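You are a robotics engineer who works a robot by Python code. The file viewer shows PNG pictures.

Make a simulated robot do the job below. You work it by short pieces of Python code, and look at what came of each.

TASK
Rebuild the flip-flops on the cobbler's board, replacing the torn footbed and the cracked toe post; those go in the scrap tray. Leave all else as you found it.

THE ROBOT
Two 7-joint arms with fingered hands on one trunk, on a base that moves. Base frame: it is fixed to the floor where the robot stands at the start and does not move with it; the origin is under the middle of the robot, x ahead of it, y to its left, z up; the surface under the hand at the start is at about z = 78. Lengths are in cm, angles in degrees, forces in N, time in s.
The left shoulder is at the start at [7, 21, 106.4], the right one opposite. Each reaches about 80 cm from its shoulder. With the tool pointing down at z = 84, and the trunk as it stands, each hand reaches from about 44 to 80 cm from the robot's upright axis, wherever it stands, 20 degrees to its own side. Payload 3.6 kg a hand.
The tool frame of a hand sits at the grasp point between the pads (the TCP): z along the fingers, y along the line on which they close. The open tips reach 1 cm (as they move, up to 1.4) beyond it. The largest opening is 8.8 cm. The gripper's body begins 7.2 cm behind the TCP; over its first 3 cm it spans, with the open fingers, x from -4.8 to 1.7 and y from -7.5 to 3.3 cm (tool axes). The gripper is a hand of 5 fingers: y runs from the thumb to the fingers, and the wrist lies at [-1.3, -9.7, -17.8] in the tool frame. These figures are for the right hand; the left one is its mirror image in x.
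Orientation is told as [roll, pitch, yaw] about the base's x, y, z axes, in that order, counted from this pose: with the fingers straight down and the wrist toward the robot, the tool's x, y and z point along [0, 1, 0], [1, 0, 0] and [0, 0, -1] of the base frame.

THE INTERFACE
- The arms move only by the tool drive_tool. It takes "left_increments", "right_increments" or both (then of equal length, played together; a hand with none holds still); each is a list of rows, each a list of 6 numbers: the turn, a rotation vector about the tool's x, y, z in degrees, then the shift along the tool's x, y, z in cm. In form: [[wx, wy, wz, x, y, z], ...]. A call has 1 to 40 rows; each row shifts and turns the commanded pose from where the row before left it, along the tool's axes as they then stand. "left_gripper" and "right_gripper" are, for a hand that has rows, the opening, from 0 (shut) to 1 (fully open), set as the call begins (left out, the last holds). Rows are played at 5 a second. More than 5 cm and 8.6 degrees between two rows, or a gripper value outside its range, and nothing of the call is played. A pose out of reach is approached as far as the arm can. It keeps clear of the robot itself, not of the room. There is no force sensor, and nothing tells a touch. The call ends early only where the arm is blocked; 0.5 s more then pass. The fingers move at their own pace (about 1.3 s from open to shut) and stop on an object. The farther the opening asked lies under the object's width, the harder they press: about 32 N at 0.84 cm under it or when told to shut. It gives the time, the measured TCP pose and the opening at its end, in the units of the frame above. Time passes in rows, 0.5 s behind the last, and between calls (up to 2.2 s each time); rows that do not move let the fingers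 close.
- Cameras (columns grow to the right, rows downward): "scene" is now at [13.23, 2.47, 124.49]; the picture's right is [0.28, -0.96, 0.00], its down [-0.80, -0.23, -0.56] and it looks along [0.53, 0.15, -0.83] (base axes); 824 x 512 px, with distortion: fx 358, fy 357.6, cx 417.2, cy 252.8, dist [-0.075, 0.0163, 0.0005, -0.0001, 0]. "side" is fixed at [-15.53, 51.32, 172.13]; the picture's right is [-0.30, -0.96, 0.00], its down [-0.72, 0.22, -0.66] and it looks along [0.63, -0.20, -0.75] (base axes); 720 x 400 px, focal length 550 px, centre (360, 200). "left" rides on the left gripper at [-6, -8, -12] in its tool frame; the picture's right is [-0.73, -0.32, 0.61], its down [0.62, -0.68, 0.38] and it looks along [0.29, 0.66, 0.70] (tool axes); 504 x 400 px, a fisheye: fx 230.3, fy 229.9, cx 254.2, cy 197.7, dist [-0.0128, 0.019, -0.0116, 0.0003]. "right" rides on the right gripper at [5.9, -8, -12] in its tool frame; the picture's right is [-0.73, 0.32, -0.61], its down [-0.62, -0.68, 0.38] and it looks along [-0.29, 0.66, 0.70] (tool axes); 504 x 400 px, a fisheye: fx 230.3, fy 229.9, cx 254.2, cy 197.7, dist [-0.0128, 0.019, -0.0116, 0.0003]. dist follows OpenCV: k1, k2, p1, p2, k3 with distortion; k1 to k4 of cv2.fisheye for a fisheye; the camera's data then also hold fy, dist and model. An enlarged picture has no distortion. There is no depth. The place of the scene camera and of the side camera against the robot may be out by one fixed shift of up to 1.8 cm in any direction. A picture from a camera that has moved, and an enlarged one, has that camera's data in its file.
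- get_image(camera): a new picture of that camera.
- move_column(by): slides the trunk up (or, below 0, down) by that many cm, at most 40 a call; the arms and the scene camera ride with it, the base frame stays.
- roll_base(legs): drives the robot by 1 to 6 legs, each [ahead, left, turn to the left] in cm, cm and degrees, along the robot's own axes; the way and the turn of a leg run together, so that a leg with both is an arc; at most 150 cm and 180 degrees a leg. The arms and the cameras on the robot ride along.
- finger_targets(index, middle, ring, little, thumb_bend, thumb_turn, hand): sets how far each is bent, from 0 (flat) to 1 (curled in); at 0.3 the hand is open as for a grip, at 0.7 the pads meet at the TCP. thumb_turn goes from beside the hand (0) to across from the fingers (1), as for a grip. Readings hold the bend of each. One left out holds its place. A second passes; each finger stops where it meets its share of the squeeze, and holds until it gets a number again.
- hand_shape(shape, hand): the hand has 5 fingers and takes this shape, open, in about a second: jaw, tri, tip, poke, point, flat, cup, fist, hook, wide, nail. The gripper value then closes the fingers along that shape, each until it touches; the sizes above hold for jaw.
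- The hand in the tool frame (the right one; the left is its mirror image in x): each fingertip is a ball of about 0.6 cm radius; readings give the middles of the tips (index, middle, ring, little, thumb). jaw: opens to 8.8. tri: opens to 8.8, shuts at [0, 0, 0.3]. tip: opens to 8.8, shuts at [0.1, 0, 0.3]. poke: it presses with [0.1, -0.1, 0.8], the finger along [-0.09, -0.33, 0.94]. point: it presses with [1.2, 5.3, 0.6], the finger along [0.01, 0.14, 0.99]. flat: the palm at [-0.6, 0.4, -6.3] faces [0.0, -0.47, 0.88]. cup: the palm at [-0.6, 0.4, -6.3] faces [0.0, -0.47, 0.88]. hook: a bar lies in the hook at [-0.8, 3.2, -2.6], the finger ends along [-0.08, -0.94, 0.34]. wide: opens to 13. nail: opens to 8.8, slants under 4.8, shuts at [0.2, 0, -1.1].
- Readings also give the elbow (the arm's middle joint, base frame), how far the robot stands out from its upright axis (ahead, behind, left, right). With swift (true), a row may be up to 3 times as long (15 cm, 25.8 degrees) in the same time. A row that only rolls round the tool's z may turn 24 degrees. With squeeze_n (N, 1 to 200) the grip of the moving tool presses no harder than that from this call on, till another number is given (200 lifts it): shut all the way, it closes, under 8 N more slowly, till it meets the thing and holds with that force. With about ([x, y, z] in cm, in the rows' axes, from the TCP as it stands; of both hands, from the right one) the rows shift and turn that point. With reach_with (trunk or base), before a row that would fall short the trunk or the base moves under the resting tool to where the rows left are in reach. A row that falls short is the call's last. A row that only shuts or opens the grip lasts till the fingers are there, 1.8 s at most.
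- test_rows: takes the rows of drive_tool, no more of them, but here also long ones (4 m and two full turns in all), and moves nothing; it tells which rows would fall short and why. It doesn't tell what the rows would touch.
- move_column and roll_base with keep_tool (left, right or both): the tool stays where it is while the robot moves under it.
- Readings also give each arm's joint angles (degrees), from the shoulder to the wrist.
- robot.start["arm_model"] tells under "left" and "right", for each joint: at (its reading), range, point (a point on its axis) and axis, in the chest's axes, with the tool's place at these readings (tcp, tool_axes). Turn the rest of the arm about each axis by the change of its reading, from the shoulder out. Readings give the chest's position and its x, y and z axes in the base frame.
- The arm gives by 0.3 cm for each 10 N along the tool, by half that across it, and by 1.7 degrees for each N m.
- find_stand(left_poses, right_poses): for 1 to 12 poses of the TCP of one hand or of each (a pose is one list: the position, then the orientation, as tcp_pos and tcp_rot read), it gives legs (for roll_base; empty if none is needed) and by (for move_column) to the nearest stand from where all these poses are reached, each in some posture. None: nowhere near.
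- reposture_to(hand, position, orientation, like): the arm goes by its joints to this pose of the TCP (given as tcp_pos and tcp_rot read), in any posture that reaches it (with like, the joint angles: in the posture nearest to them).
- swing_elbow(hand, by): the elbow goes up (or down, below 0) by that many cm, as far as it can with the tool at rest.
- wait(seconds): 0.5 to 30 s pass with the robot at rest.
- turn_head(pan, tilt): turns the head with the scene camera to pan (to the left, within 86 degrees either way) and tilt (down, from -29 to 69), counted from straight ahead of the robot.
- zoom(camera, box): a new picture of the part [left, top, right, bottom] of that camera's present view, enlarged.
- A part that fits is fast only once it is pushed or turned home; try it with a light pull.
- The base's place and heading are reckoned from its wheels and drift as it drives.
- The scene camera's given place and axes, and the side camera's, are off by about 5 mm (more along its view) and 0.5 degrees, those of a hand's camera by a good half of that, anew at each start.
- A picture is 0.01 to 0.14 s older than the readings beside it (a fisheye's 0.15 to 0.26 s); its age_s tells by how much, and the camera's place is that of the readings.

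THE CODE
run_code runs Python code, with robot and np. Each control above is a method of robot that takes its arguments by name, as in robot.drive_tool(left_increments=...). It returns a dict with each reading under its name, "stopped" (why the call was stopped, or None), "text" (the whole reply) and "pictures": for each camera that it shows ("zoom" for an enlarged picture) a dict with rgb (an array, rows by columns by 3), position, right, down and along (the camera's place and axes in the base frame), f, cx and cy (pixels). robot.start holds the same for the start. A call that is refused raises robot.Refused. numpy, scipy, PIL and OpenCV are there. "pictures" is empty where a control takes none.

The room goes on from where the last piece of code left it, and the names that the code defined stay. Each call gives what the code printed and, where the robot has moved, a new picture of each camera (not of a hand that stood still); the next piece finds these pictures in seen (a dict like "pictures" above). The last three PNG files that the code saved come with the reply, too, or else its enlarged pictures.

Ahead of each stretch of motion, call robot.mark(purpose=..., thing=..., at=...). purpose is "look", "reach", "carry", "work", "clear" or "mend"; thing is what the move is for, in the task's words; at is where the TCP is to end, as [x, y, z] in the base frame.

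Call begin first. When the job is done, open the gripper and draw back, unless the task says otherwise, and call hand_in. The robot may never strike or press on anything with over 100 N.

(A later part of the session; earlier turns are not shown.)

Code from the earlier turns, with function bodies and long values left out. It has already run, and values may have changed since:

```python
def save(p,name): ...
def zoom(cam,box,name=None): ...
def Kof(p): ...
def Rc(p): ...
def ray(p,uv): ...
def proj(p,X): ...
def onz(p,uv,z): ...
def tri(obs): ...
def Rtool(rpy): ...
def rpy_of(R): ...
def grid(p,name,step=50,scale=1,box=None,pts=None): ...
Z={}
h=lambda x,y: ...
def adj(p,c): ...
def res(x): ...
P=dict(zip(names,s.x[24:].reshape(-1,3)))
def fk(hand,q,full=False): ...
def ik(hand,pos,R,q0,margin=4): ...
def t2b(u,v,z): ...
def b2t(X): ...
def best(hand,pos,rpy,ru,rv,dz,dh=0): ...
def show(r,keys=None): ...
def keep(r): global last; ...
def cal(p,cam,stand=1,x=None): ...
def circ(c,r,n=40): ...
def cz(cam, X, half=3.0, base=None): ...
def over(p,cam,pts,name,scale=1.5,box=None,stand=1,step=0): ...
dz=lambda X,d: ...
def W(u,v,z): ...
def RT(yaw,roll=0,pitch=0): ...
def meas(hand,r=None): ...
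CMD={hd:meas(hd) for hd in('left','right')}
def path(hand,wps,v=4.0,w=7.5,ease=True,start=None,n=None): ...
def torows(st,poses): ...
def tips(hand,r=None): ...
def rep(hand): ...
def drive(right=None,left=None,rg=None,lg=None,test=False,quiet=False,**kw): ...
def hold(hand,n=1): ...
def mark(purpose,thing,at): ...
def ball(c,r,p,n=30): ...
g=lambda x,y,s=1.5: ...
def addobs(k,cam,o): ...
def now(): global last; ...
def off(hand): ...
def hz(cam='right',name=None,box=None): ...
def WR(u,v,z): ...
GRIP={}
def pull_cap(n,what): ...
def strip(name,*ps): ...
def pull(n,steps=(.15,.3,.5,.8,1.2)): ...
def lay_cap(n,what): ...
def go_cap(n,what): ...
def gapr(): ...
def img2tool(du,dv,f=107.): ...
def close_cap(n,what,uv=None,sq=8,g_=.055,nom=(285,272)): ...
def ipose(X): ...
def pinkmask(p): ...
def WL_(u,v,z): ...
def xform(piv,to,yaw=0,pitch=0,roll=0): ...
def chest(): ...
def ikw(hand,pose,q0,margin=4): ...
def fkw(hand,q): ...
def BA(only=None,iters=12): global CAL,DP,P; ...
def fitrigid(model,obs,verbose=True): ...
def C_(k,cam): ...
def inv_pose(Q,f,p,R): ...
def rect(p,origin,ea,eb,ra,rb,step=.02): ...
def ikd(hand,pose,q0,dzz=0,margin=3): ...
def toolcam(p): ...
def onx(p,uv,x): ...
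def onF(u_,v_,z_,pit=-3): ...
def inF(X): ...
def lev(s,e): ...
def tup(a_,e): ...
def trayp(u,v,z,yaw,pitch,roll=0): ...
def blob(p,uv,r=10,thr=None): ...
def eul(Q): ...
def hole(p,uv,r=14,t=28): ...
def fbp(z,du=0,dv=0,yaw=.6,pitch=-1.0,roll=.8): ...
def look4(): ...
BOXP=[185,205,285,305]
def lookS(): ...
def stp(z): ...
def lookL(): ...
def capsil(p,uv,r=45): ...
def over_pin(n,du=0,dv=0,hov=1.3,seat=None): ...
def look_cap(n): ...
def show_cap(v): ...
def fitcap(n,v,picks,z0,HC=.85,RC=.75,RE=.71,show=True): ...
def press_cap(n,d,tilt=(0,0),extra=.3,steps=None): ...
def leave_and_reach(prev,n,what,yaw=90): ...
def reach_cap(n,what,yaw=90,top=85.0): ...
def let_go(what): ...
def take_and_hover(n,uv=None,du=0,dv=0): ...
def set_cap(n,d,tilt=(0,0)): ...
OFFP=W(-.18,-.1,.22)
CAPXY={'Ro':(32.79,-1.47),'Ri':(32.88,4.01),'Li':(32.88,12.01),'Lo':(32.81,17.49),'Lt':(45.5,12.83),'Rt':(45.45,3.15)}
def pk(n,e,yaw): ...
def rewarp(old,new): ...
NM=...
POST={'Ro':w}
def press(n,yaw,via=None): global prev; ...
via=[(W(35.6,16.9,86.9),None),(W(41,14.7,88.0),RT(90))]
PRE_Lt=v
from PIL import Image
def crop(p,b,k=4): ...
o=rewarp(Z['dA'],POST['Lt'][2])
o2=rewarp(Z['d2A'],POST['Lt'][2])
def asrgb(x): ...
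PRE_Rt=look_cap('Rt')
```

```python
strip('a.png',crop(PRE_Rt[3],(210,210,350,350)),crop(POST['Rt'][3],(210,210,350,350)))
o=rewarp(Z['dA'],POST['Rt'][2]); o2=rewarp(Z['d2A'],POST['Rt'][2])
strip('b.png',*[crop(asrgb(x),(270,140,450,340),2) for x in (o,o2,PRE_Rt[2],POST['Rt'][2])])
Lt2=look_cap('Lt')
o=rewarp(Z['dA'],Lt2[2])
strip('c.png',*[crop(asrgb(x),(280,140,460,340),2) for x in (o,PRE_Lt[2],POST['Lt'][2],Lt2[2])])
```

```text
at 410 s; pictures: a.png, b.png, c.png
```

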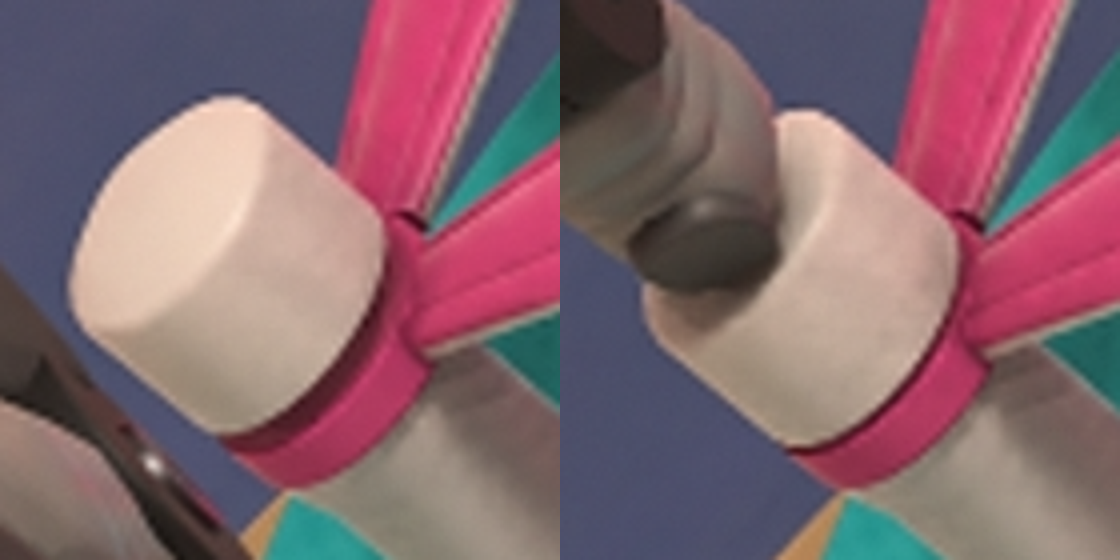

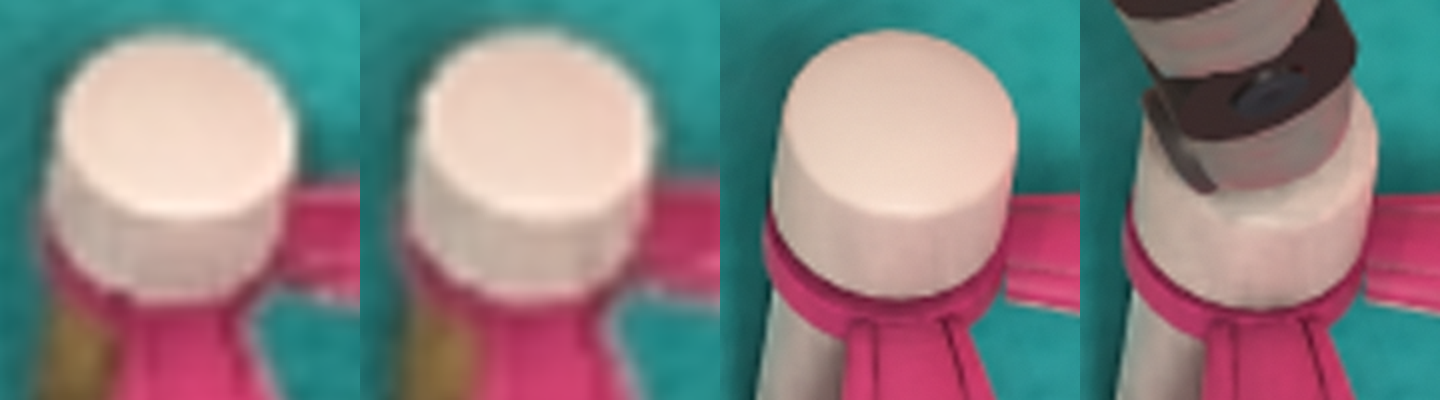

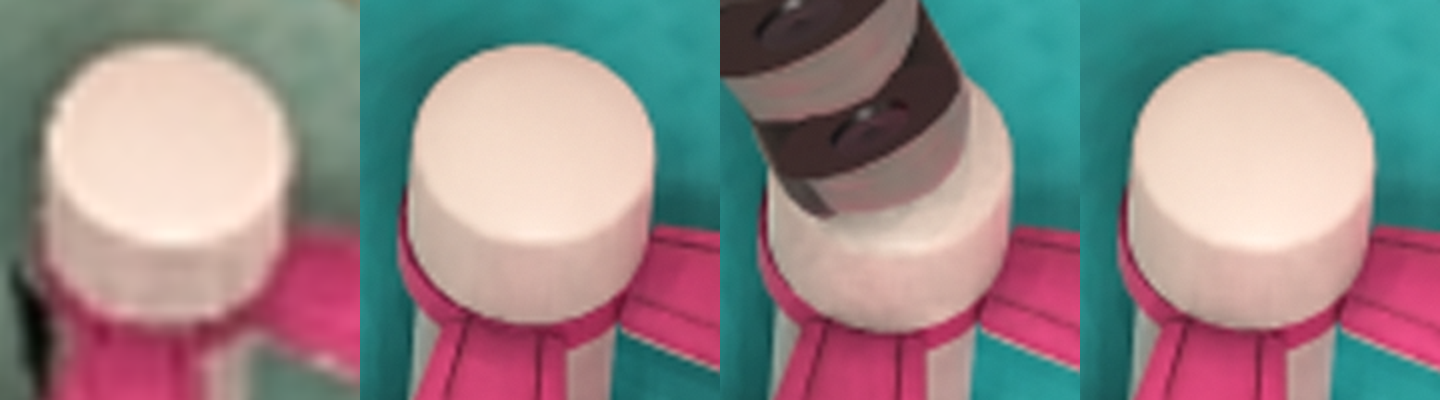

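```python
def around(p,cam,X,half=2.2,S=400):
    pc=cal(p,cam); uv=proj(pc,X)[0]; d=np.linalg.norm(np.array(X)-pc['position']); w=p['f']*half/d
    H_,W_=p['rgb'].shape[:2]
    if not(0<uv[0]<W_ and 0<uv[1]<H_): return None,0
    return np.array(Image.fromarray(p['rgb']).transform((S,S),Image.EXTENT,(uv[0]-w,uv[1]-w,uv[0]+w,uv[1]+w),Image.BICUBIC)),w/half
keys=list(Z.keys())[:45]
from PIL import ImageDraw
for n,fn in(('Rt','a.png'),('Lt','b.png')):
    ims=[]
    for k in keys:
        p=Z[k]
        if not isinstance(p,dict) or 'rgb' not in p: continue
        cam={'s':'scene','S':'scene','d':'side','l':'left','r':'right'}[k[0]]
        try: im,sc=around(p,cam,dz(P['p'+n],-.5),S=300)
        except Exception as e: continue
        if im is None or sc<22: continue
        I=Image.fromarray(im); ImageDraw.Draw(I).text((3,3),f'{k} {sc:.0f}',fill=(255,255,0)); ims.append(np.array(I))
    print(n,len(ims))
    while len(ims)%5: ims.append(np.zeros((300,300,3),np.uint8))
    Image.fromarray(np.vstack([np.hstack(ims[i:i+5]) for i in range(0,len(ims),5)])).save(fn)
```

```text
Rt 5
Lt 7
at 410 s; pictures: a.png, b.png
```

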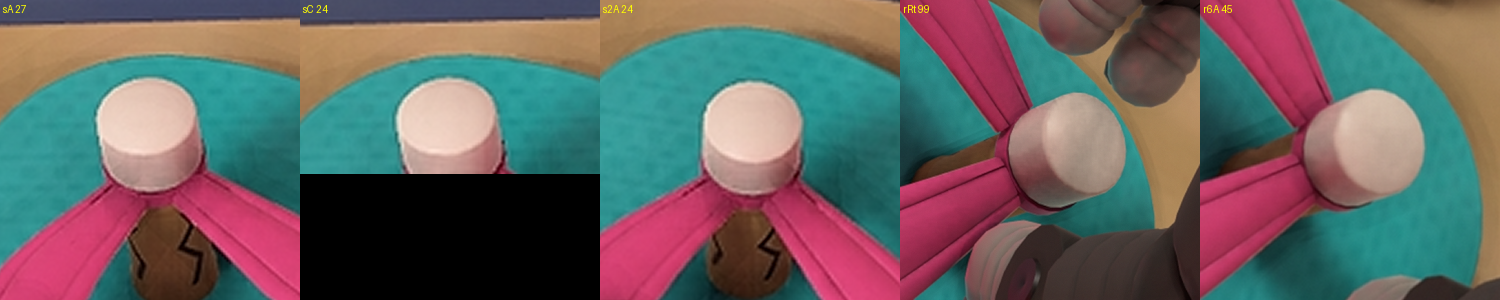

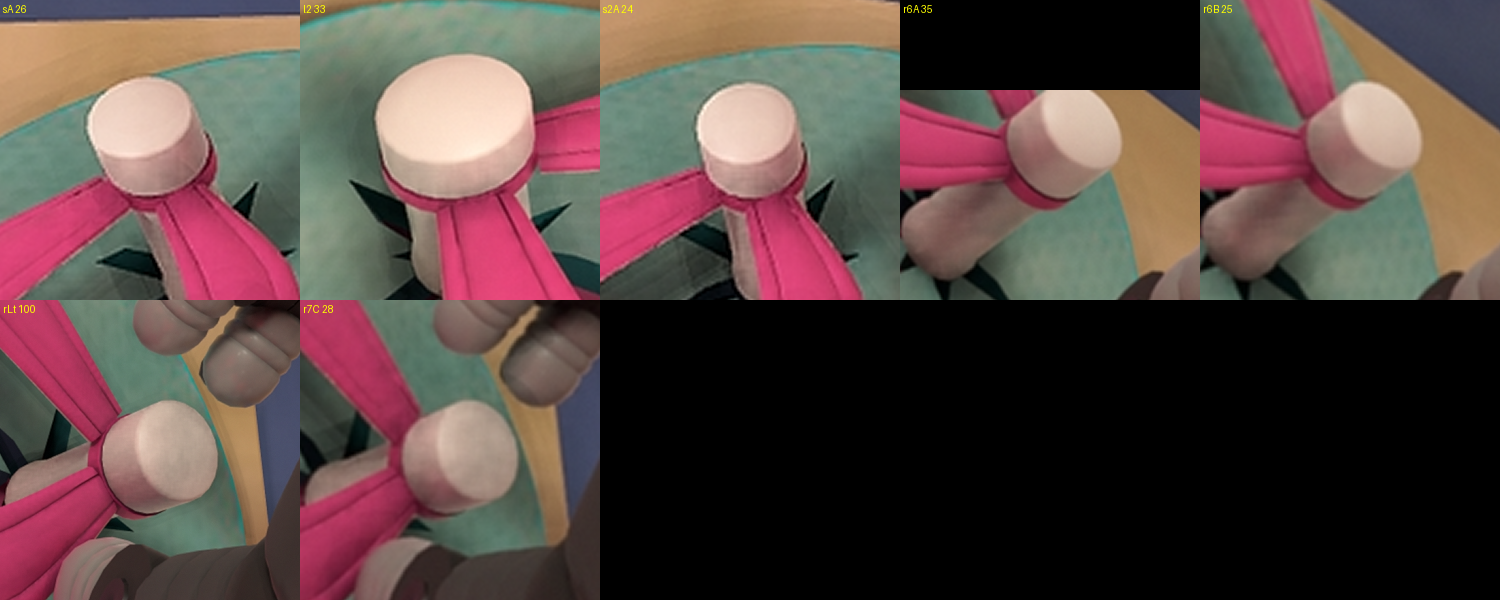

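```python
X=dz(P['pLt'],-.5)
rz=cz('right',X,2.5); sz=cz('scene',X,2.5)
a=[around(Z['r6A'],'right',X)[0],around(rz,'right',X)[0],around(Z['s2A'],'scene',X)[0],around(sz,'scene',X)[0]]
strip('a.png',*a)
print(Z['s2A']['position'],sz['position'],b2t(Z['r6A']['position']),b2t(rz['position']))
rows=[];rows2=[]
for n in('Lo','Li','Ri','Ro'):
    X=dz(P['p'+n],-.3); sz=cz('scene',X,2.5)
    o=around(Z['s2A'],'scene',X,1.6,350)[0]
    rows.append(o if o is not None else np.zeros((350,350,3),np.uint8)); rows2.append(around(sz,'scene',X,1.6,350)[0])
Image.fromarray(np.vstack([np.hstack(rows),np.hstack(rows2)])).save('b.png')
rows=[];rows2=[]
for n in('Lo','Li','Ri','Ro'):
    X=dz(P['p'+n],-.3); sz=cz('side',X,2.5)
    o=around(Z['d2A'],'side',X,1.6,350)[0]
    rows.append(o if o is not None else np.zeros((350,350,3),np.uint8)); rows2.append(around(sz,'side',X,1.6,350)[0])
Image.fromarray(np.vstack([np.hstack(rows),np.hstack(rows2)])).save('c.png')
```

```text
[ 12.16   2.71 133.96] [ 12.09   2.72 134.  ] [38.18 -3.55 99.45] [38.42 -3.4  97.44]
at 410 s; pictures: a.png, b.png, c.png
```

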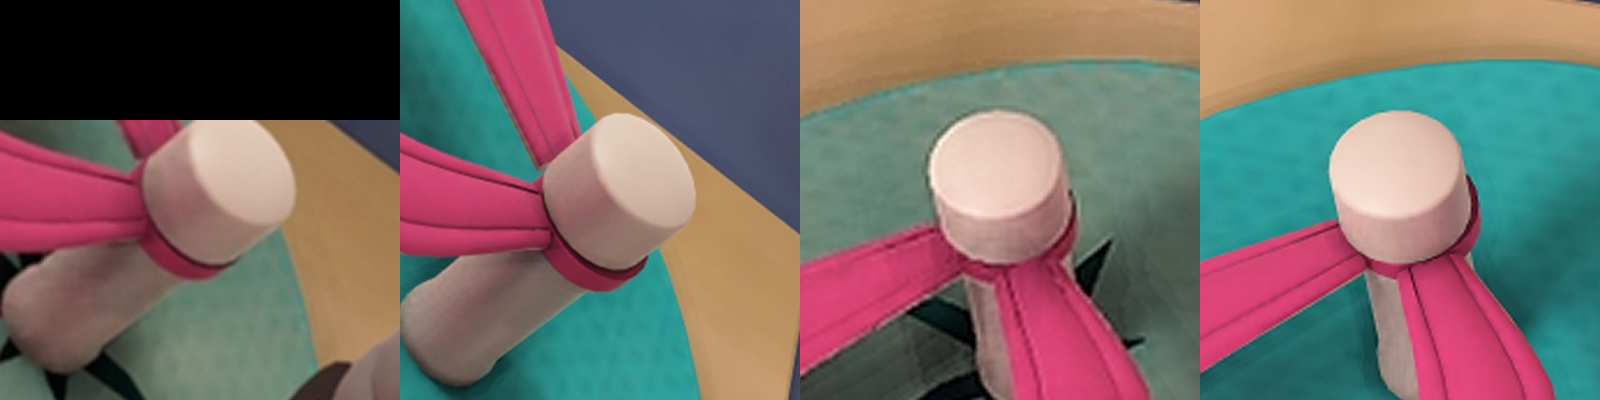

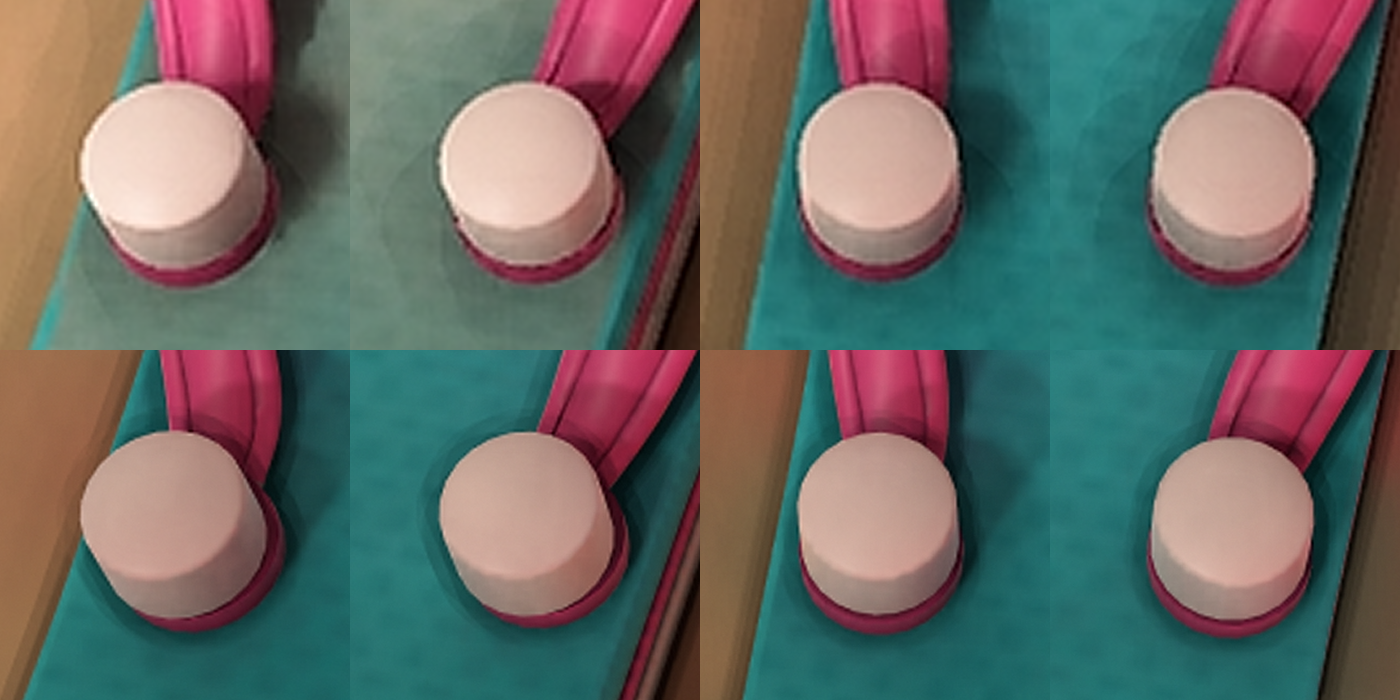

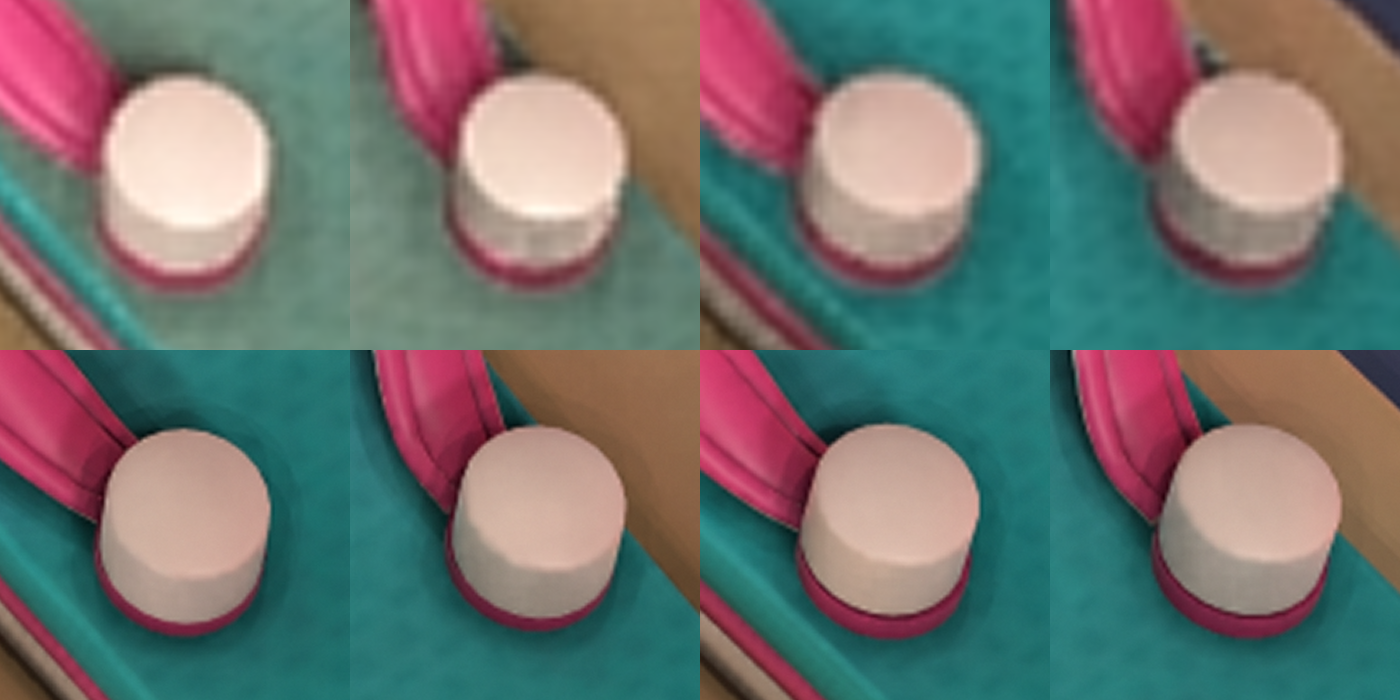

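```python
for k,v_ in GRIP.items():
    print(k,[ (b2t(x).round(2) if isinstance(x,np.ndarray) and x.shape==(3,) else (np.round(x,2).tolist() if not isinstance(x,(dict,tuple)) else x)) for x in v_])
import types
fs=[(k,f) for k,f in list(globals().items()) if isinstance(f,types.FunctionType) and f.__code__.co_filename.startswith('code')]
print([(k,f.__code__.co_filename) for k,f in fs])
```

```text
angles': [37.2, 87.1, -53.6, 112.0, 118.5, -62.7, -77.2], 'left_elbow': [-6.25, 49.13, 114.47], 'right_tcp_pos': [42.11, 17.35, 82.95], 'right_tcp_rot': [0.0, -0.1, 98.7], 'right_grip_width': 1.02, 'right_shape': 'tri', 'right_bend': [0.66, 0.67, 1.0, 1.0, 0.65, 1.0], 'right_fingertips': [[0.7, 1.02, 0.37], [-0.72, 1.05, 0.29], [-2.13, -0.54, -5.22], [-3.03, -0.57, -5.78], [0.0, -0.88, 0.15]], 'right_joint angles': [73.3, 23.9, -97.3, 95.3, 78.0, -40.8, -8.1], 'right_elbow': [43.42, -20.73, 107.82], "right joints allow a turn about the tool's z of": [150.0, -80.0], 'trunk travel left (down, up)': [-70.0, 24.0], 'robot x, y, heading': [0.45, -2.83, 19.2], 'stands out': [51.5, 26.7, 58.0, 37.0], 'chest position': [0.71, -2.68, 116.45], 'chest axes': [[0.9451, 0.3267, -0.0025], [-0.3268, 0.9451, -0.0016], [0.0018, 0.0023, 1.0]], 'head pan, tilt': [10.1, 60.0], 'pictures': {}}, {'position': array([37.43,  8.62, 94.81]), 'right': array([0.67, 0.43, 0.61]), 'down': array([ 0.72, -0.58, -0.38]), 'along': array([ 0.19,  0.69, -0.69]), 'f': 1564.0, 'cx': 304.0, 'cy': -50.1, 'age_s': 0.203, 'rgb': array([[[ 45, 154, 149],
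        [ 46, 156, 151],
        [ 47, 157, 151],
        ...,
        [ 34,  25,  22],
        [ 33,  24,  21],
        [ 33,  24,  21]],

       [[ 46, 155, 151],
        [ 47, 157, 152],
        [ 48, 159, 153],
        ...,
        [ 34,  25,  23],
        [ 35,  26,  23],
        [ 35,  26,  23]],

       [[ 46, 156, 152],
        [ 46, 156, 152],
        [ 46, 158, 153],
        ...,
        [ 34,  25,  23],
        [ 33,  24,  21],
        [ 36,  26,  23]],

       ...,

       [[ 45, 152, 147],
        [ 46, 154, 149],
        [ 45, 153, 148],
        ...,
        [ 48,  29,  31],
        [ 48,  29,  31],
        [ 48,  30,  30]],

       [[ 46, 155, 147],
        [ 44, 153, 146],
        [ 44, 152, 146],
        ...,
        [ 48,  30,  31],
        [ 49,  30,  31],
        [ 48,  29,  30]],

       [[ 45, 154, 146],
        [ 44, 152, 145],
        [ 44, 152, 146],
        ...,
        [ 48,  29,  30],
        [ 47,  29,  29],
        [ 48,  29,  29]]], shape=(504, 504, 3), dtype=uint8)}]
spare [(array([76.45,  2.36, 80.5 ]), array([[-0.4 ,  0.91,  0.  ],
       [ 0.91,  0.4 ,  0.  ],
       [ 0.  ,  0.  , -1.  ]])), {'stopped': None, 'text': "time_s: 288.9\nleft_tcp_pos: [24.45, 40.06, 89.02]\nleft_tcp_rot: [0.1, 0.3, -69.6]\nleft_grip_width: 1.8\nleft_shape: tri\nleft_bend: [0.61, 0.62, 0.99, 1.0, 0.62, 1.0]\nleft_fingertips: [[-0.85, 1.53, 0.33], [0.69, 1.43, 0.22], [2.11, -0.47, -5.13], [2.98, -0.58, -5.56], [-0.05, -1.64, 0.33]]\nleft_joint angles: [37.2, 87.3, -53.7, 112.0, 118.6, -62.6, -77.3]\nleft_elbow: [-6.3, 49.31, 114.39]\nright_tcp_pos: [76.38, 2.29, 80.71]\nright_tcp_rot: [-0.1, -0.2, 23.6]\nright_grip_width: 0.72\nright_shape: tri\nright_bend: [0.68, 0.68, 0.98, 0.99, 0.65, 1.0]\nright_fingertips: [[0.75, 0.79, 0.4], [-0.71, 0.71, 0.26], [-2.05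, -0.57, -5.05], [-2.92, -0.7, -5.51], [0.15, -1.06, 0.17]]\nright_joint angles: [71.8, 16.1, -87.7, 31.0, 72.0, -37.3, 17.7]\nright_elbow: [42.88, -16.86, 107.11]\nright joints allow a turn about the tool's z of: [30.0, 0.0]\ntrunk travel left (down, up): [-70.0, 24.0]\nrobot x, y, heading: [0.45, -2.84, 19.2]\nstands out: [77.6, 26.7, 57.9, 32.5]\nchest position: [0.73, -2.72, 116.5]\nchest axes: [[0.9451, 0.3267, -0.0032], [-0.3267, 0.9451, -0.0009], [0.0027, 0.0019, 1.0]]\nhead pan, tilt: [10.1, 60.0]", 'time_s': 288.9, 'left_tcp_pos': [24.45, 40.06, 89.02], 'left_tcp_rot': [0.1, 0.3, -69.6], 'left_grip_width': 1.8, 'left_shape': 'tri', 'left_bend': [0.61, 0.62, 0.99, 1.0, 0.62, 1.0], 'left_fingertips': [[-0.85, 1.53, 0.33], [0.69, 1.43, 0.22], [2.11, -0.47, -5.13], [2.98, -0.58, -5.56], [-0.05, -1.64, 0.33]], 'left_joint angles': [37.2, 87.3, -53.7, 112.0, 118.6, -62.6, -77.3], 'left_elbow': [-6.3, 49.31, 114.39], 'right_tcp_pos': [76.38, 2.29, 80.71], 'right_tcp_rot': [-0.1, -0.2, 23.6], 'right_grip_width': 0.72, 'right_shape': 'tri', 'right_bend': [0.68, 0.68, 0.98, 0.99, 0.65, 1.0], 'right_fingertips': [[0.75, 0.79, 0.4], [-0.71, 0.71, 0.26], [-2.05, -0.57, -5.05], [-2.92, -0.7, -5.51], [0.15, -1.06, 0.17]], 'right_joint angles': [71.8, 16.1, -87.7, 31.0, 72.0, -37.3, 17.7], 'right_elbow': [42.88, -16.86, 107.11], "right joints allow a turn about the tool's z of": [30.0, 0.0], 'trunk travel left (down, up)': [-70.0, 24.0], 'robot x, y, heading': [0.45, -2.84, 19.2], 'stands out': [77.6, 26.7, 57.9, 32.5], 'chest position': [0.73, -2.72, 116.5], 'chest axes': [[0.9451, 0.3267, -0.0032], [-0.3267, 0.9451, -0.0009], [0.0027, 0.0019, 1.0]], 'head pan, tilt': [10.1, 60.0], 'pictures': {}}, {'position': array([66.45,  4.45, 92.61]), 'right': array([ 0.58, -0.53,  0.61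]), 'down': array([-0.37, -0.84, -0.38]), 'along': array([ 0.72, -0.  , -0.69]), 'f': 1564.0, 'cx': 304.0, 'cy': -50.1, 'age_s': 0.179, 'rgb': array([[[208, 165, 114],
        [210, 166, 115],
        [209, 165, 114],
        ...,
        [ 48,  37,  34],
        [ 46,  37,  33],
        [ 47,  37,  34]],

       [[207, 164, 113],
        [206, 162, 112],
        [205, 161, 111],
        ...,
        [ 46,  35,  33],
        [ 47,  37,  34],
        [ 47,  36,  34]],

       [[204, 161, 111],
        [204, 161, 111],
        [202, 159, 110],
        ...,
        [ 47,  37,  34],
        [ 47,  37,  34],
        [ 47,  37,  35]],

       ...,

       [[183, 135,  89],
        [186, 137,  90],
        [188, 139,  92],
        ...,
        [ 69,  54,  48],
        [ 70,  54,  49],
        [ 70,  54,  50]],

       [[183, 135,  89],
        [185, 136,  90],
        [187, 138,  90],
        ...,
        [ 69,  55,  48],
        [ 71,  55,  49],
        [ 69,  52,  48]],

       [[183, 136,  90],
        [185, 137,  90],
        [186, 137,  90],
        ...,
        [ 70,  56,  49],
        [ 71,  55,  50],
        [ 70,  54,  49]]], shape=(504, 504, 3), dtype=uint8)}]
[('save', 'code1'), ('zoom', 'code1'), ('Kof', 'code4'), ('Rc', 'code4'), ('ray', 'code4'), ('proj', 'code4'), ('onz', 'code4'), ('tri', 'code4'), ('Rtool', 'code4'), ('rpy_of', 'code4'), ('grid', 'code5'), ('h', 'code6'), ('adj', 'code6'), ('res', 'code6'), ('fk', 'code7'), ('ik', 'code7'), ('t2b', 'code7'), ('b2t', 'code7'), ('best', 'code8'), ('dz', 'code15'), ('show', 'code10'), ('keep', 'code10'), ('cal', 'code14'), ('BA', 'code52'), ('circ', 'code15'), ('cz', 'code15'), ('over', 'code15'), ('W', 'code16'), ('RT', 'code16'), ('meas', 'code16'), ('path', 'code16'), ('torows', 'code16'), ('tips', 'code16'), ('rep',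 'code16'), ('drive', 'code16'), ('hold', 'code16'), ('mark', 'code16'), ('ball', 'code18'), ('g', 'code19'), ('addobs', 'code19'), ('now', 'code20'), ('off', 'code20'), ('hz', 'code21'), ('WR', 'code23'), ('go_cap', 'code30'), ('pull_cap', 'code25'), ('lay_cap', 'code30'), ('strip', 'code25'), ('close_cap', 'code34'), ('pull', 'code29'), ('gapr', 'code32'), ('img2tool', 'code34'), ('ipose', 'code44'), ('pinkmask', 'code45'), ('WL_', 'code47'), ('xform', 'code47'), ('SET', 'code47'), ('chest', 'code48'), ('ikw', 'code48'), ('fkw', 'code48'), ('fitrigid', 'code66'), ('C_', 'code66'), ('f', 'code16'), ('inv_pose', 'code67'), ('rect', 'code73'), ('ikd', 'code74'), ('toolcam', 'code81'), ('onx', 'code81'), ('fF', 'code66'), ('onF', 'code82'), ('inF', 'code82'), ('lev', 'code84'), ('tup', 'code85'), ('trayp', 'code91'), ('blob', 'code96'), ('eul', 'code103'), ('hole', 'code105'), ('fbp', 'code106'), ('look4', 'code106'), ('fs', 'code66'), ('lookS', 'code131'), ('stp', 'code134'), ('fl', 'code66'), ('lookL', 'code140'), ('capsil', 'code151'), ('over_pin', 'code155'), ('look_cap', 'code155'), ('show_cap', 'code155'), ('fitcap', 'code156'), ('press_cap', 'code158'), ('fz', 'code158'), ('leave_and_reach', 'code159'), ('reach_cap', 'code161'), ('take_and_hover', 'code170'), ('set_cap', 'code172'), ('let_go', 'code165'), ('pk', 'code183'), ('rewarp', 'code184'), ('press', 'code185'), ('crop', 'code191'), ('asrgb', 'code191'), ('around', 'code194')]
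at 410 s; pictures: none, as the robot has not moved
```

```python
for k,v_ in GRIP.items():
    p,R=v_[0]; r=v_[1]
    print(k,b2t(p).round(2),'meas',b2t(np.array(r['right_tcp_pos'])).round(2),r['right_tcp_rot'],r['right_grip_width'],r['right_fingertips'][:2],r['right_fingertips'][4])
print(BOXP)
```

```text
Ri [32.99  4.15 81.92] meas [32.76  3.92 81.96] [0.0, 0.0, 124.0] 0.48 [[0.76, 0.51, 0.25], [-0.83, 0.74, 0.32]] [0.03, -1.01, 0.25]
Rt [45.65  3.39 84.48] meas [45.47  3.18 84.69] [0.1, 0.3, 98.5] 0.79 [[0.83, 0.86, 0.41], [-0.66, 0.93, 0.29]] [0.0, -1.12, 0.16]
Lt [45.66 13.03 84.42] meas [45.53 12.76 84.51] [0.0, 0.2, 78.6] 0.89 [[0.78, 0.88, 0.36], [-0.66, 0.95, 0.23]] [0.05, -1.03, 0.28]
Li [33.16 12.06 81.83] meas [32.92 11.84 81.95] [0.4, -0.1, 118.9] 1.3 [[0.66, 1.03, 0.28], [-0.85, 1.03, 0.15]] [-0.02, -0.97, 0.14]
Lo [33.05 17.66 81.81] meas [32.88 17.48 81.88] [-0.1, 0.1, 128.5] 1.28 [[0.71, 1.02, 0.16], [-0.76, 1.06, 0.2]] [-0.02, -0.96, 0.24]
Lstrap [41.   17.22 84.97] meas [ 44.01 -10.96  87.87] [-0.2, 0.2, 99.0] 2.73 [[0.05, 1.92, 0.34], [-0.62, -0.27, -4.02]] [0.05, -1.99, 0.17]
Lpost [45.86 12.83 82.85] meas [45.59 12.71 82.94] [0.0, 0.2, 98.7] 0.76 [[0.6, 0.91, 0.26], [-0.69, 0.78, 0.26]] [0.05, -1.03, 0.22]
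torn [35.75 15.03 80.8 ] meas [35.57 14.9  80.85] [-8.9, 0.0, 107.5] 7.66 [[0.75, 4.26, 0.43], [-0.69, 4.2, 0.28]] [0.01, -4.42, 0.31]
new [31.62 37.82 79.25] meas [46.51 -9.71 88.1 ] [0.0, -0.1, 98.7] 8.07 [[0.76, 4.81, 0.31], [-0.73, 5.03, 0.27]] [0.02, -4.98, 0.06]
Rstrap [40.52  5.44 84.97] meas [46.54 -9.76 88.12] [0.0, -0.1, 98.7] 8.07 [[0.76, 4.81, 0.31], [-0.73, 5.03, 0.27]] [0.02, -4.98, 0.06]
Rpost [45.64  2.93 82.85] meas [45.45  2.85 82.95] [0.0, -0.1, 98.7] 1.02 [[0.7, 1.02, 0.37], [-0.72, 1.05, 0.29]] [0.0, -0.88, 0.15]
spare [ 73.13 -22.4   80.5 ] meas [ 73.04 -22.45  80.71] [-0.1, -0.2, 23.6] 0.72 [[0.75, 0.79, 0.4], [-0.71, 0.71, 0.26]] [0.15, -1.06, 0.17]
[185, 205, 285, 305]
at 410 s; pictures: none, as the robot has not moved
```

```python
GP={}
for n in('Rt','Lt','Lo','Li','Ri'): GP[n]=GRIP[n][0]
R=RT(100); GP['Ro']=(W(CAPXY['Ro'][0]+.22,CAPXY['Ro'][1]+.18,81.86),R)
GP['Ri']=(W(33.10,4.19,81.86),GP['Ri'][1])
GP['Rt']=(W(45.63,3.36,84.42),GP['Rt'][1])
GP['Lt']=(W(45.66,13.06,84.42),GP['Lt'][1])
p,R=GP['Rt']
mark('clear',NM['Rt'],dz(p+OFFP,2.9))
drive(right=[pk('Rt',.6,80),(dz(p,2.1),R),(dz(p,2.9),R)],quiet=True)
REL_Rt=look_cap('Rt')
mark('reach',NM['Rt'],p+OFFP)
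keep(robot.hand_shape(shape='tri',hand='right'))
drive(right=[(dz(p,e),R) for e in(2.6,2.0,1.3,.7,.25,0)],rg=.33)
v=look_cap('Rt'); show_cap(v); T0={'Rt':v}
```

```text
right at [45.45  3.27 84.58] err [-0.18 -0.09  0.16] rot err [-0.08  0.12  0.2 ] w 2.74 q [73.7, 23.8, -94.6, 96.5, 78.3, -44.0, -7.6]
   tips [[0.71, 1.66, 0.3], [-0.72, 1.84, 0.27], [-2.09, -0.64, -4.65], [-3.12, -0.72, -5.26], [0.0, -1.47, 0.09]] bend [0.61, 0.6, 0.96, 0.97, 0.58, 1.0]
at 413 s; pictures: scene, right, side, a.png, b.png, c.png
```

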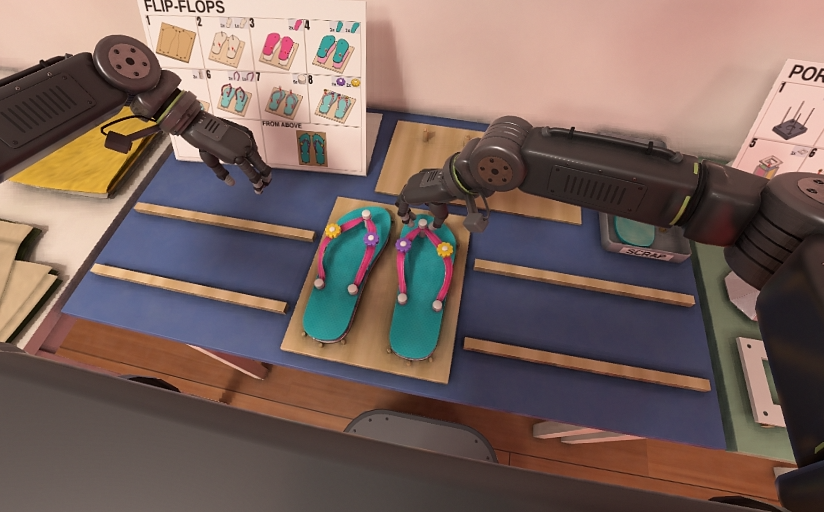

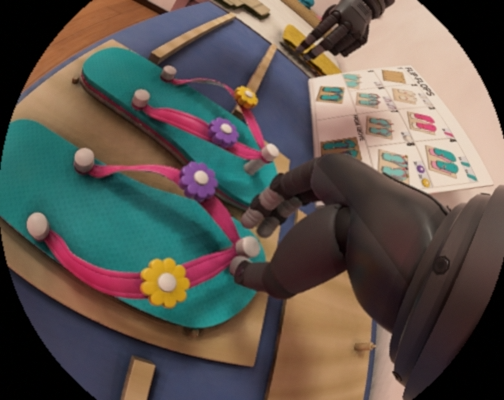

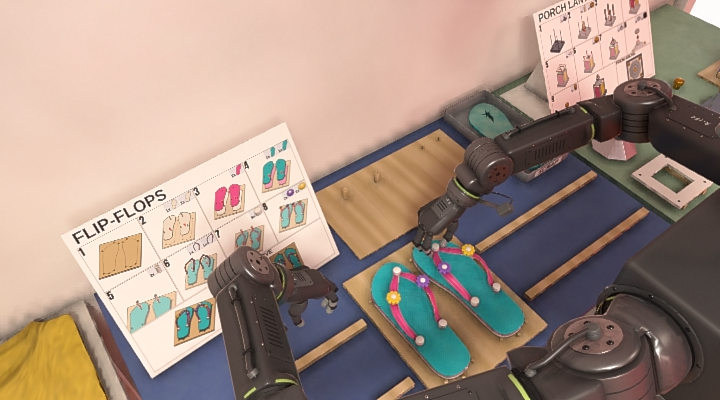

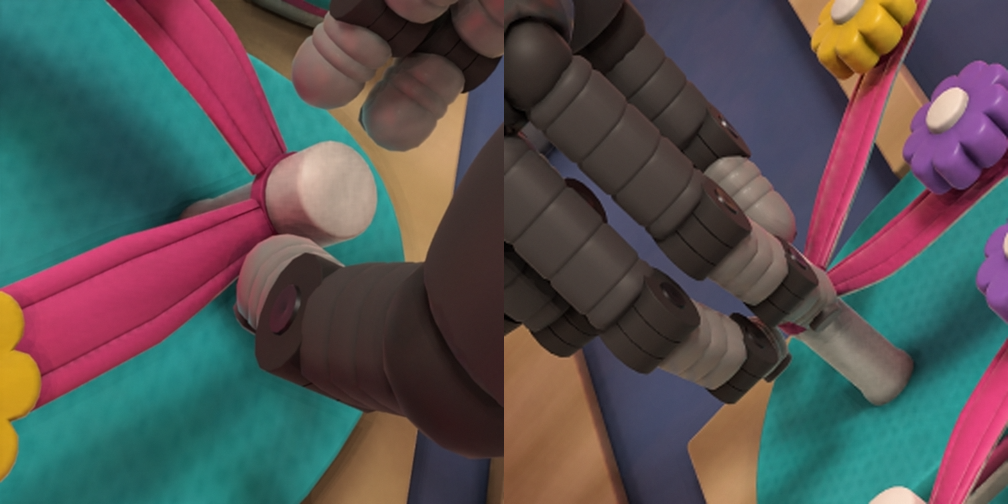

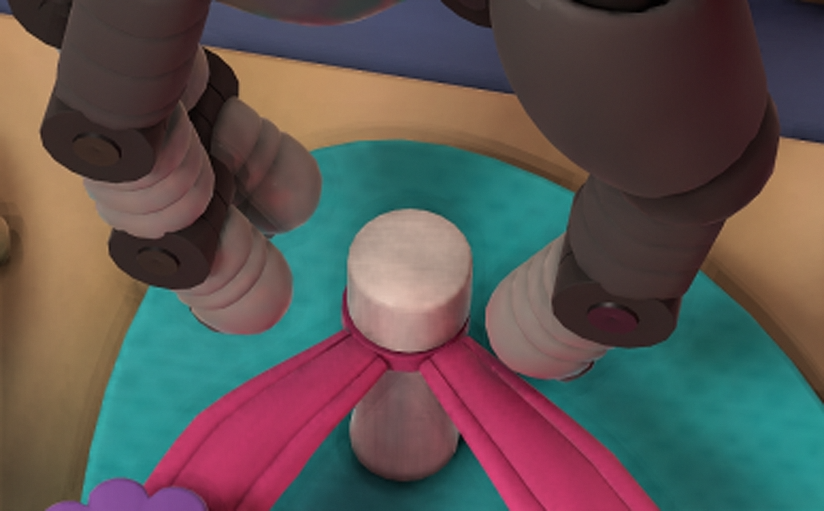

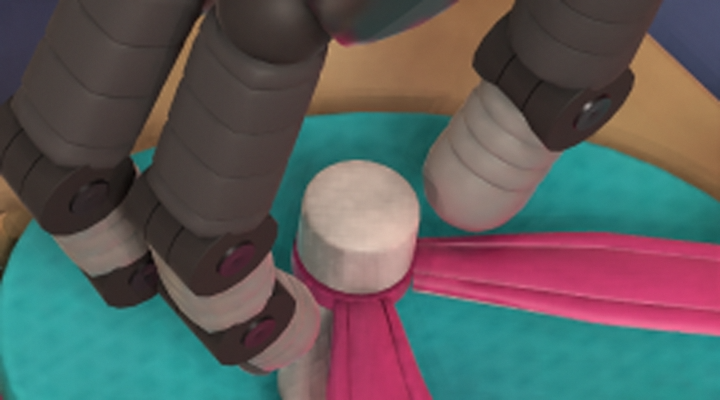

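```python
T1={};T2={}
def tug(n,sq=1.5):
    p,R=CMD['right']; mark('work',NM[n],dz(p+OFFP,.35))
    drive(right=[(p,R)]*4,rg=.055,squeeze_n=sq); T1[n]=look_cap(n)
    drive(right=[(dz(p,e),R) for e in(.1,.22,.35)]); T2[n]=look_cap(n)
def cmp(n):
    X=dz(P['p'+n],-.3)
    for i,cam,fn in((1,'scene','a.png'),(2,'side','b.png')):
        strip(fn,*[around(T[n][i],cam,X,1.6,400)[0] for T in(T0,T1,T2)])
    strip('c.png',*[T[n][0] for T in(T0,T1,T2)])
tug('Rt'); cmp('Rt')
```

```text
right at [45.46  3.28 84.61] err [-0.17 -0.08  0.19] rot err [-0.08  0.12  0.2 ] w 0.87 q [73.7, 23.8, -94.6, 96.5, 78.3, -44.0, -7.6]
   tips [[0.68, 0.88, 0.33], [-0.7, 0.84, 0.36], [-2.06, -0.6, -4.75], [-3.07, -0.78, -5.35], [-0.01, -1.29, 0.22]] bend [0.67, 0.67, 0.96, 0.98, 0.65, 1.0]
right at [45.51  3.3  84.93] err [-0.12 -0.06  0.16] rot err [-0.08  0.12  0.2 ] w 0.87 q [73.9, 24.0, -94.4, 96.9, 78.3, -44.2, -7.4]
   tips [[0.68, 0.88, 0.33], [-0.72, 0.95, 0.36], [-2.06, -0.6, -4.75], [-3.07, -0.78, -5.35], [-0.01, -1.29, 0.22]] bend [0.67, 0.67, 0.96, 0.98, 0.65, 1.0]
at 416 s; pictures: scene, right, side, a.png, b.png, c.png
```

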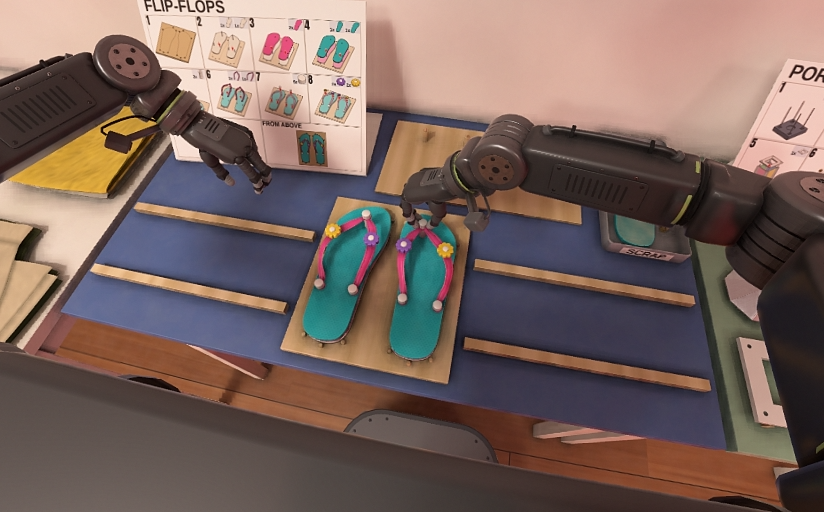

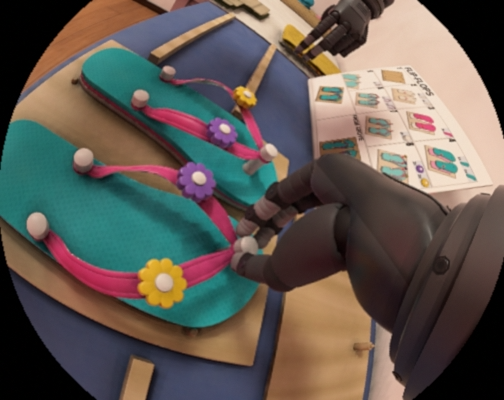

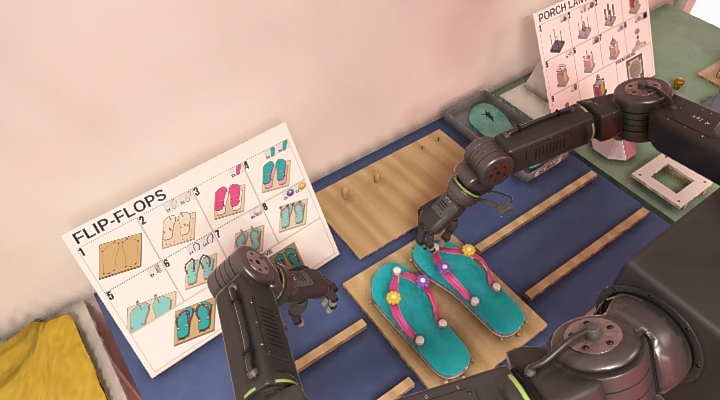

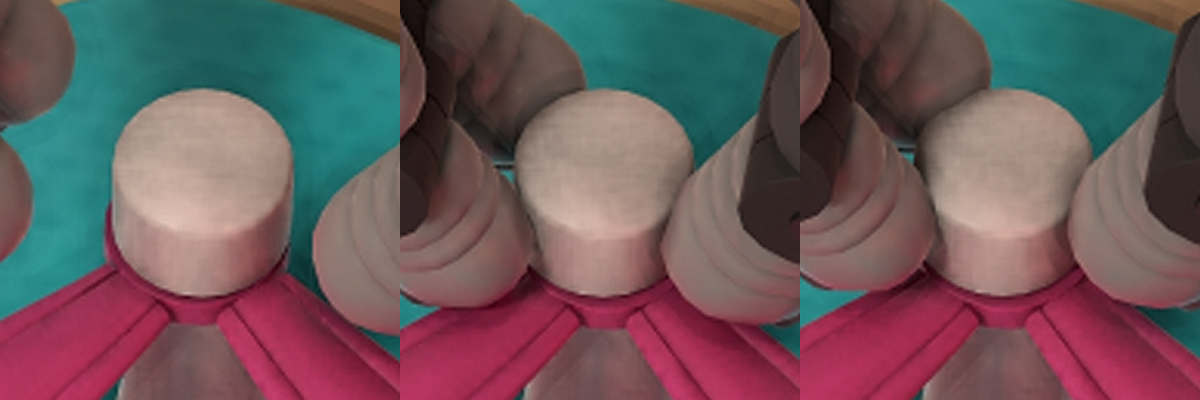

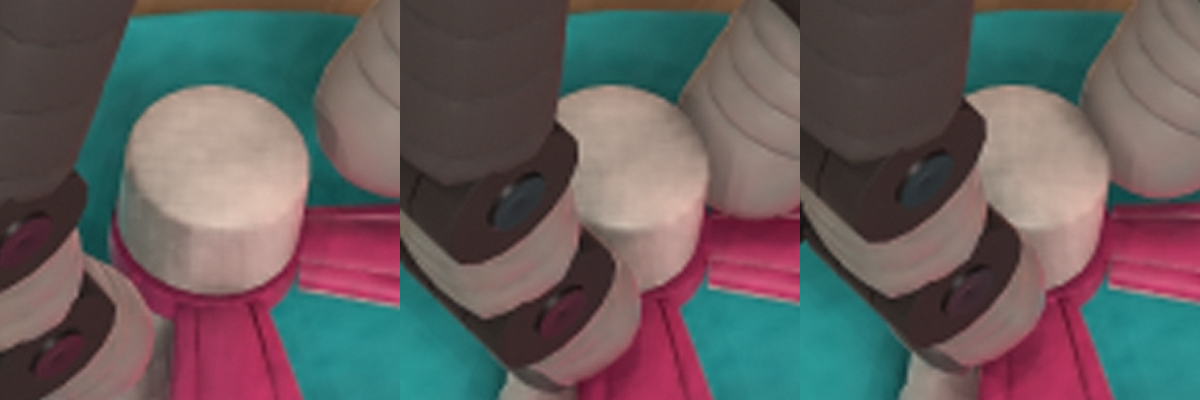

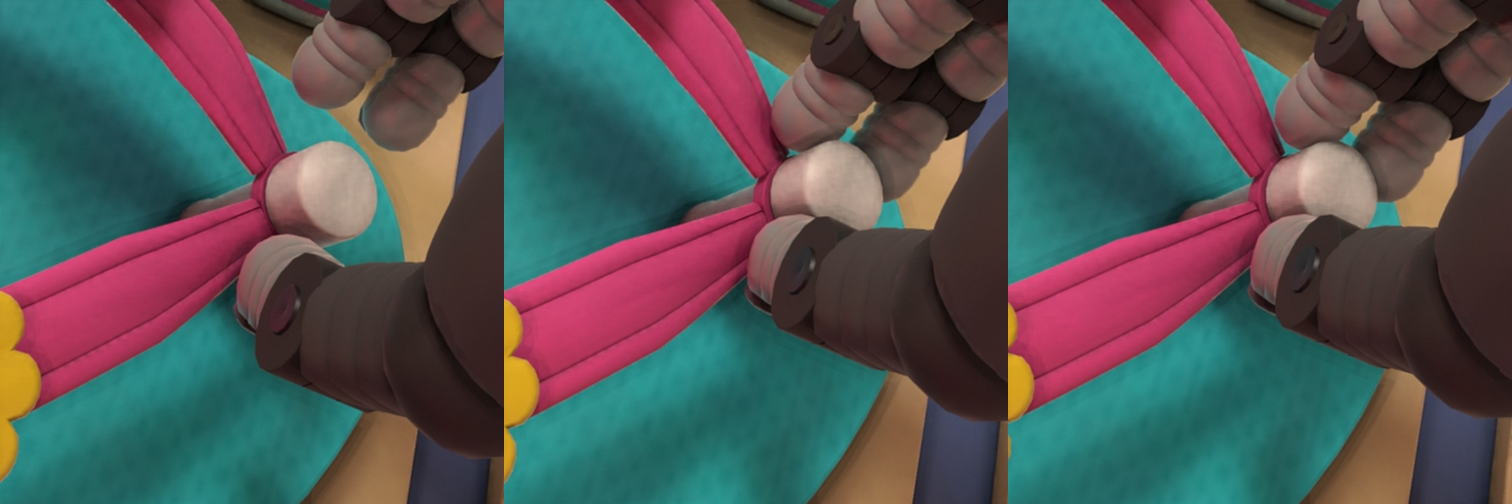

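```python
def go_next(prevn,n,via=None):
    p,R=CMD['right']; q,Rq=GP[n]
    mark('reach',NM[n],q+OFFP)
    a0=(dz(p,.25),R); a1=(dz(p,1.4),R); b1=(dz(q,1.7),Rq)
    mids=via or [((a1[0]+b1[0])/2+[0,0,.5],None)]
    pp=[(p,R),a0]+path('right',[a1]+mids+[b1],start=a0,v=2.8,ease=False)+[(dz(q,e),Rq) for e in(.8,.25,0)]
    drive(right=pp,rg=.33); T0[n]=look_cap(n)
go_next('Rt','Lt',via=[(W(45.7,8.3,86.7),RT(70))])
show_cap(T0['Lt'])
```

```text
right at [45.48 13.01 84.58] err [-0.18 -0.05  0.16] rot err [-0.22  0.01 -0.2 ] w 2.67 q [71.9, 6.9, -94.5, 89.3, 53.0, -50.5, 32.3]
   tips [[0.68, 1.98, 0.43], [-0.67, 2.03, 0.33], [-2.11, -0.59, -4.68], [-2.97, -0.7, -5.23], [0.02, -2.16, 0.27]] bend [0.57, 0.57, 0.95, 0.96, 0.57, 1.0]
at 419 s; pictures: scene, right, side, a.png, b.png, c.png
```

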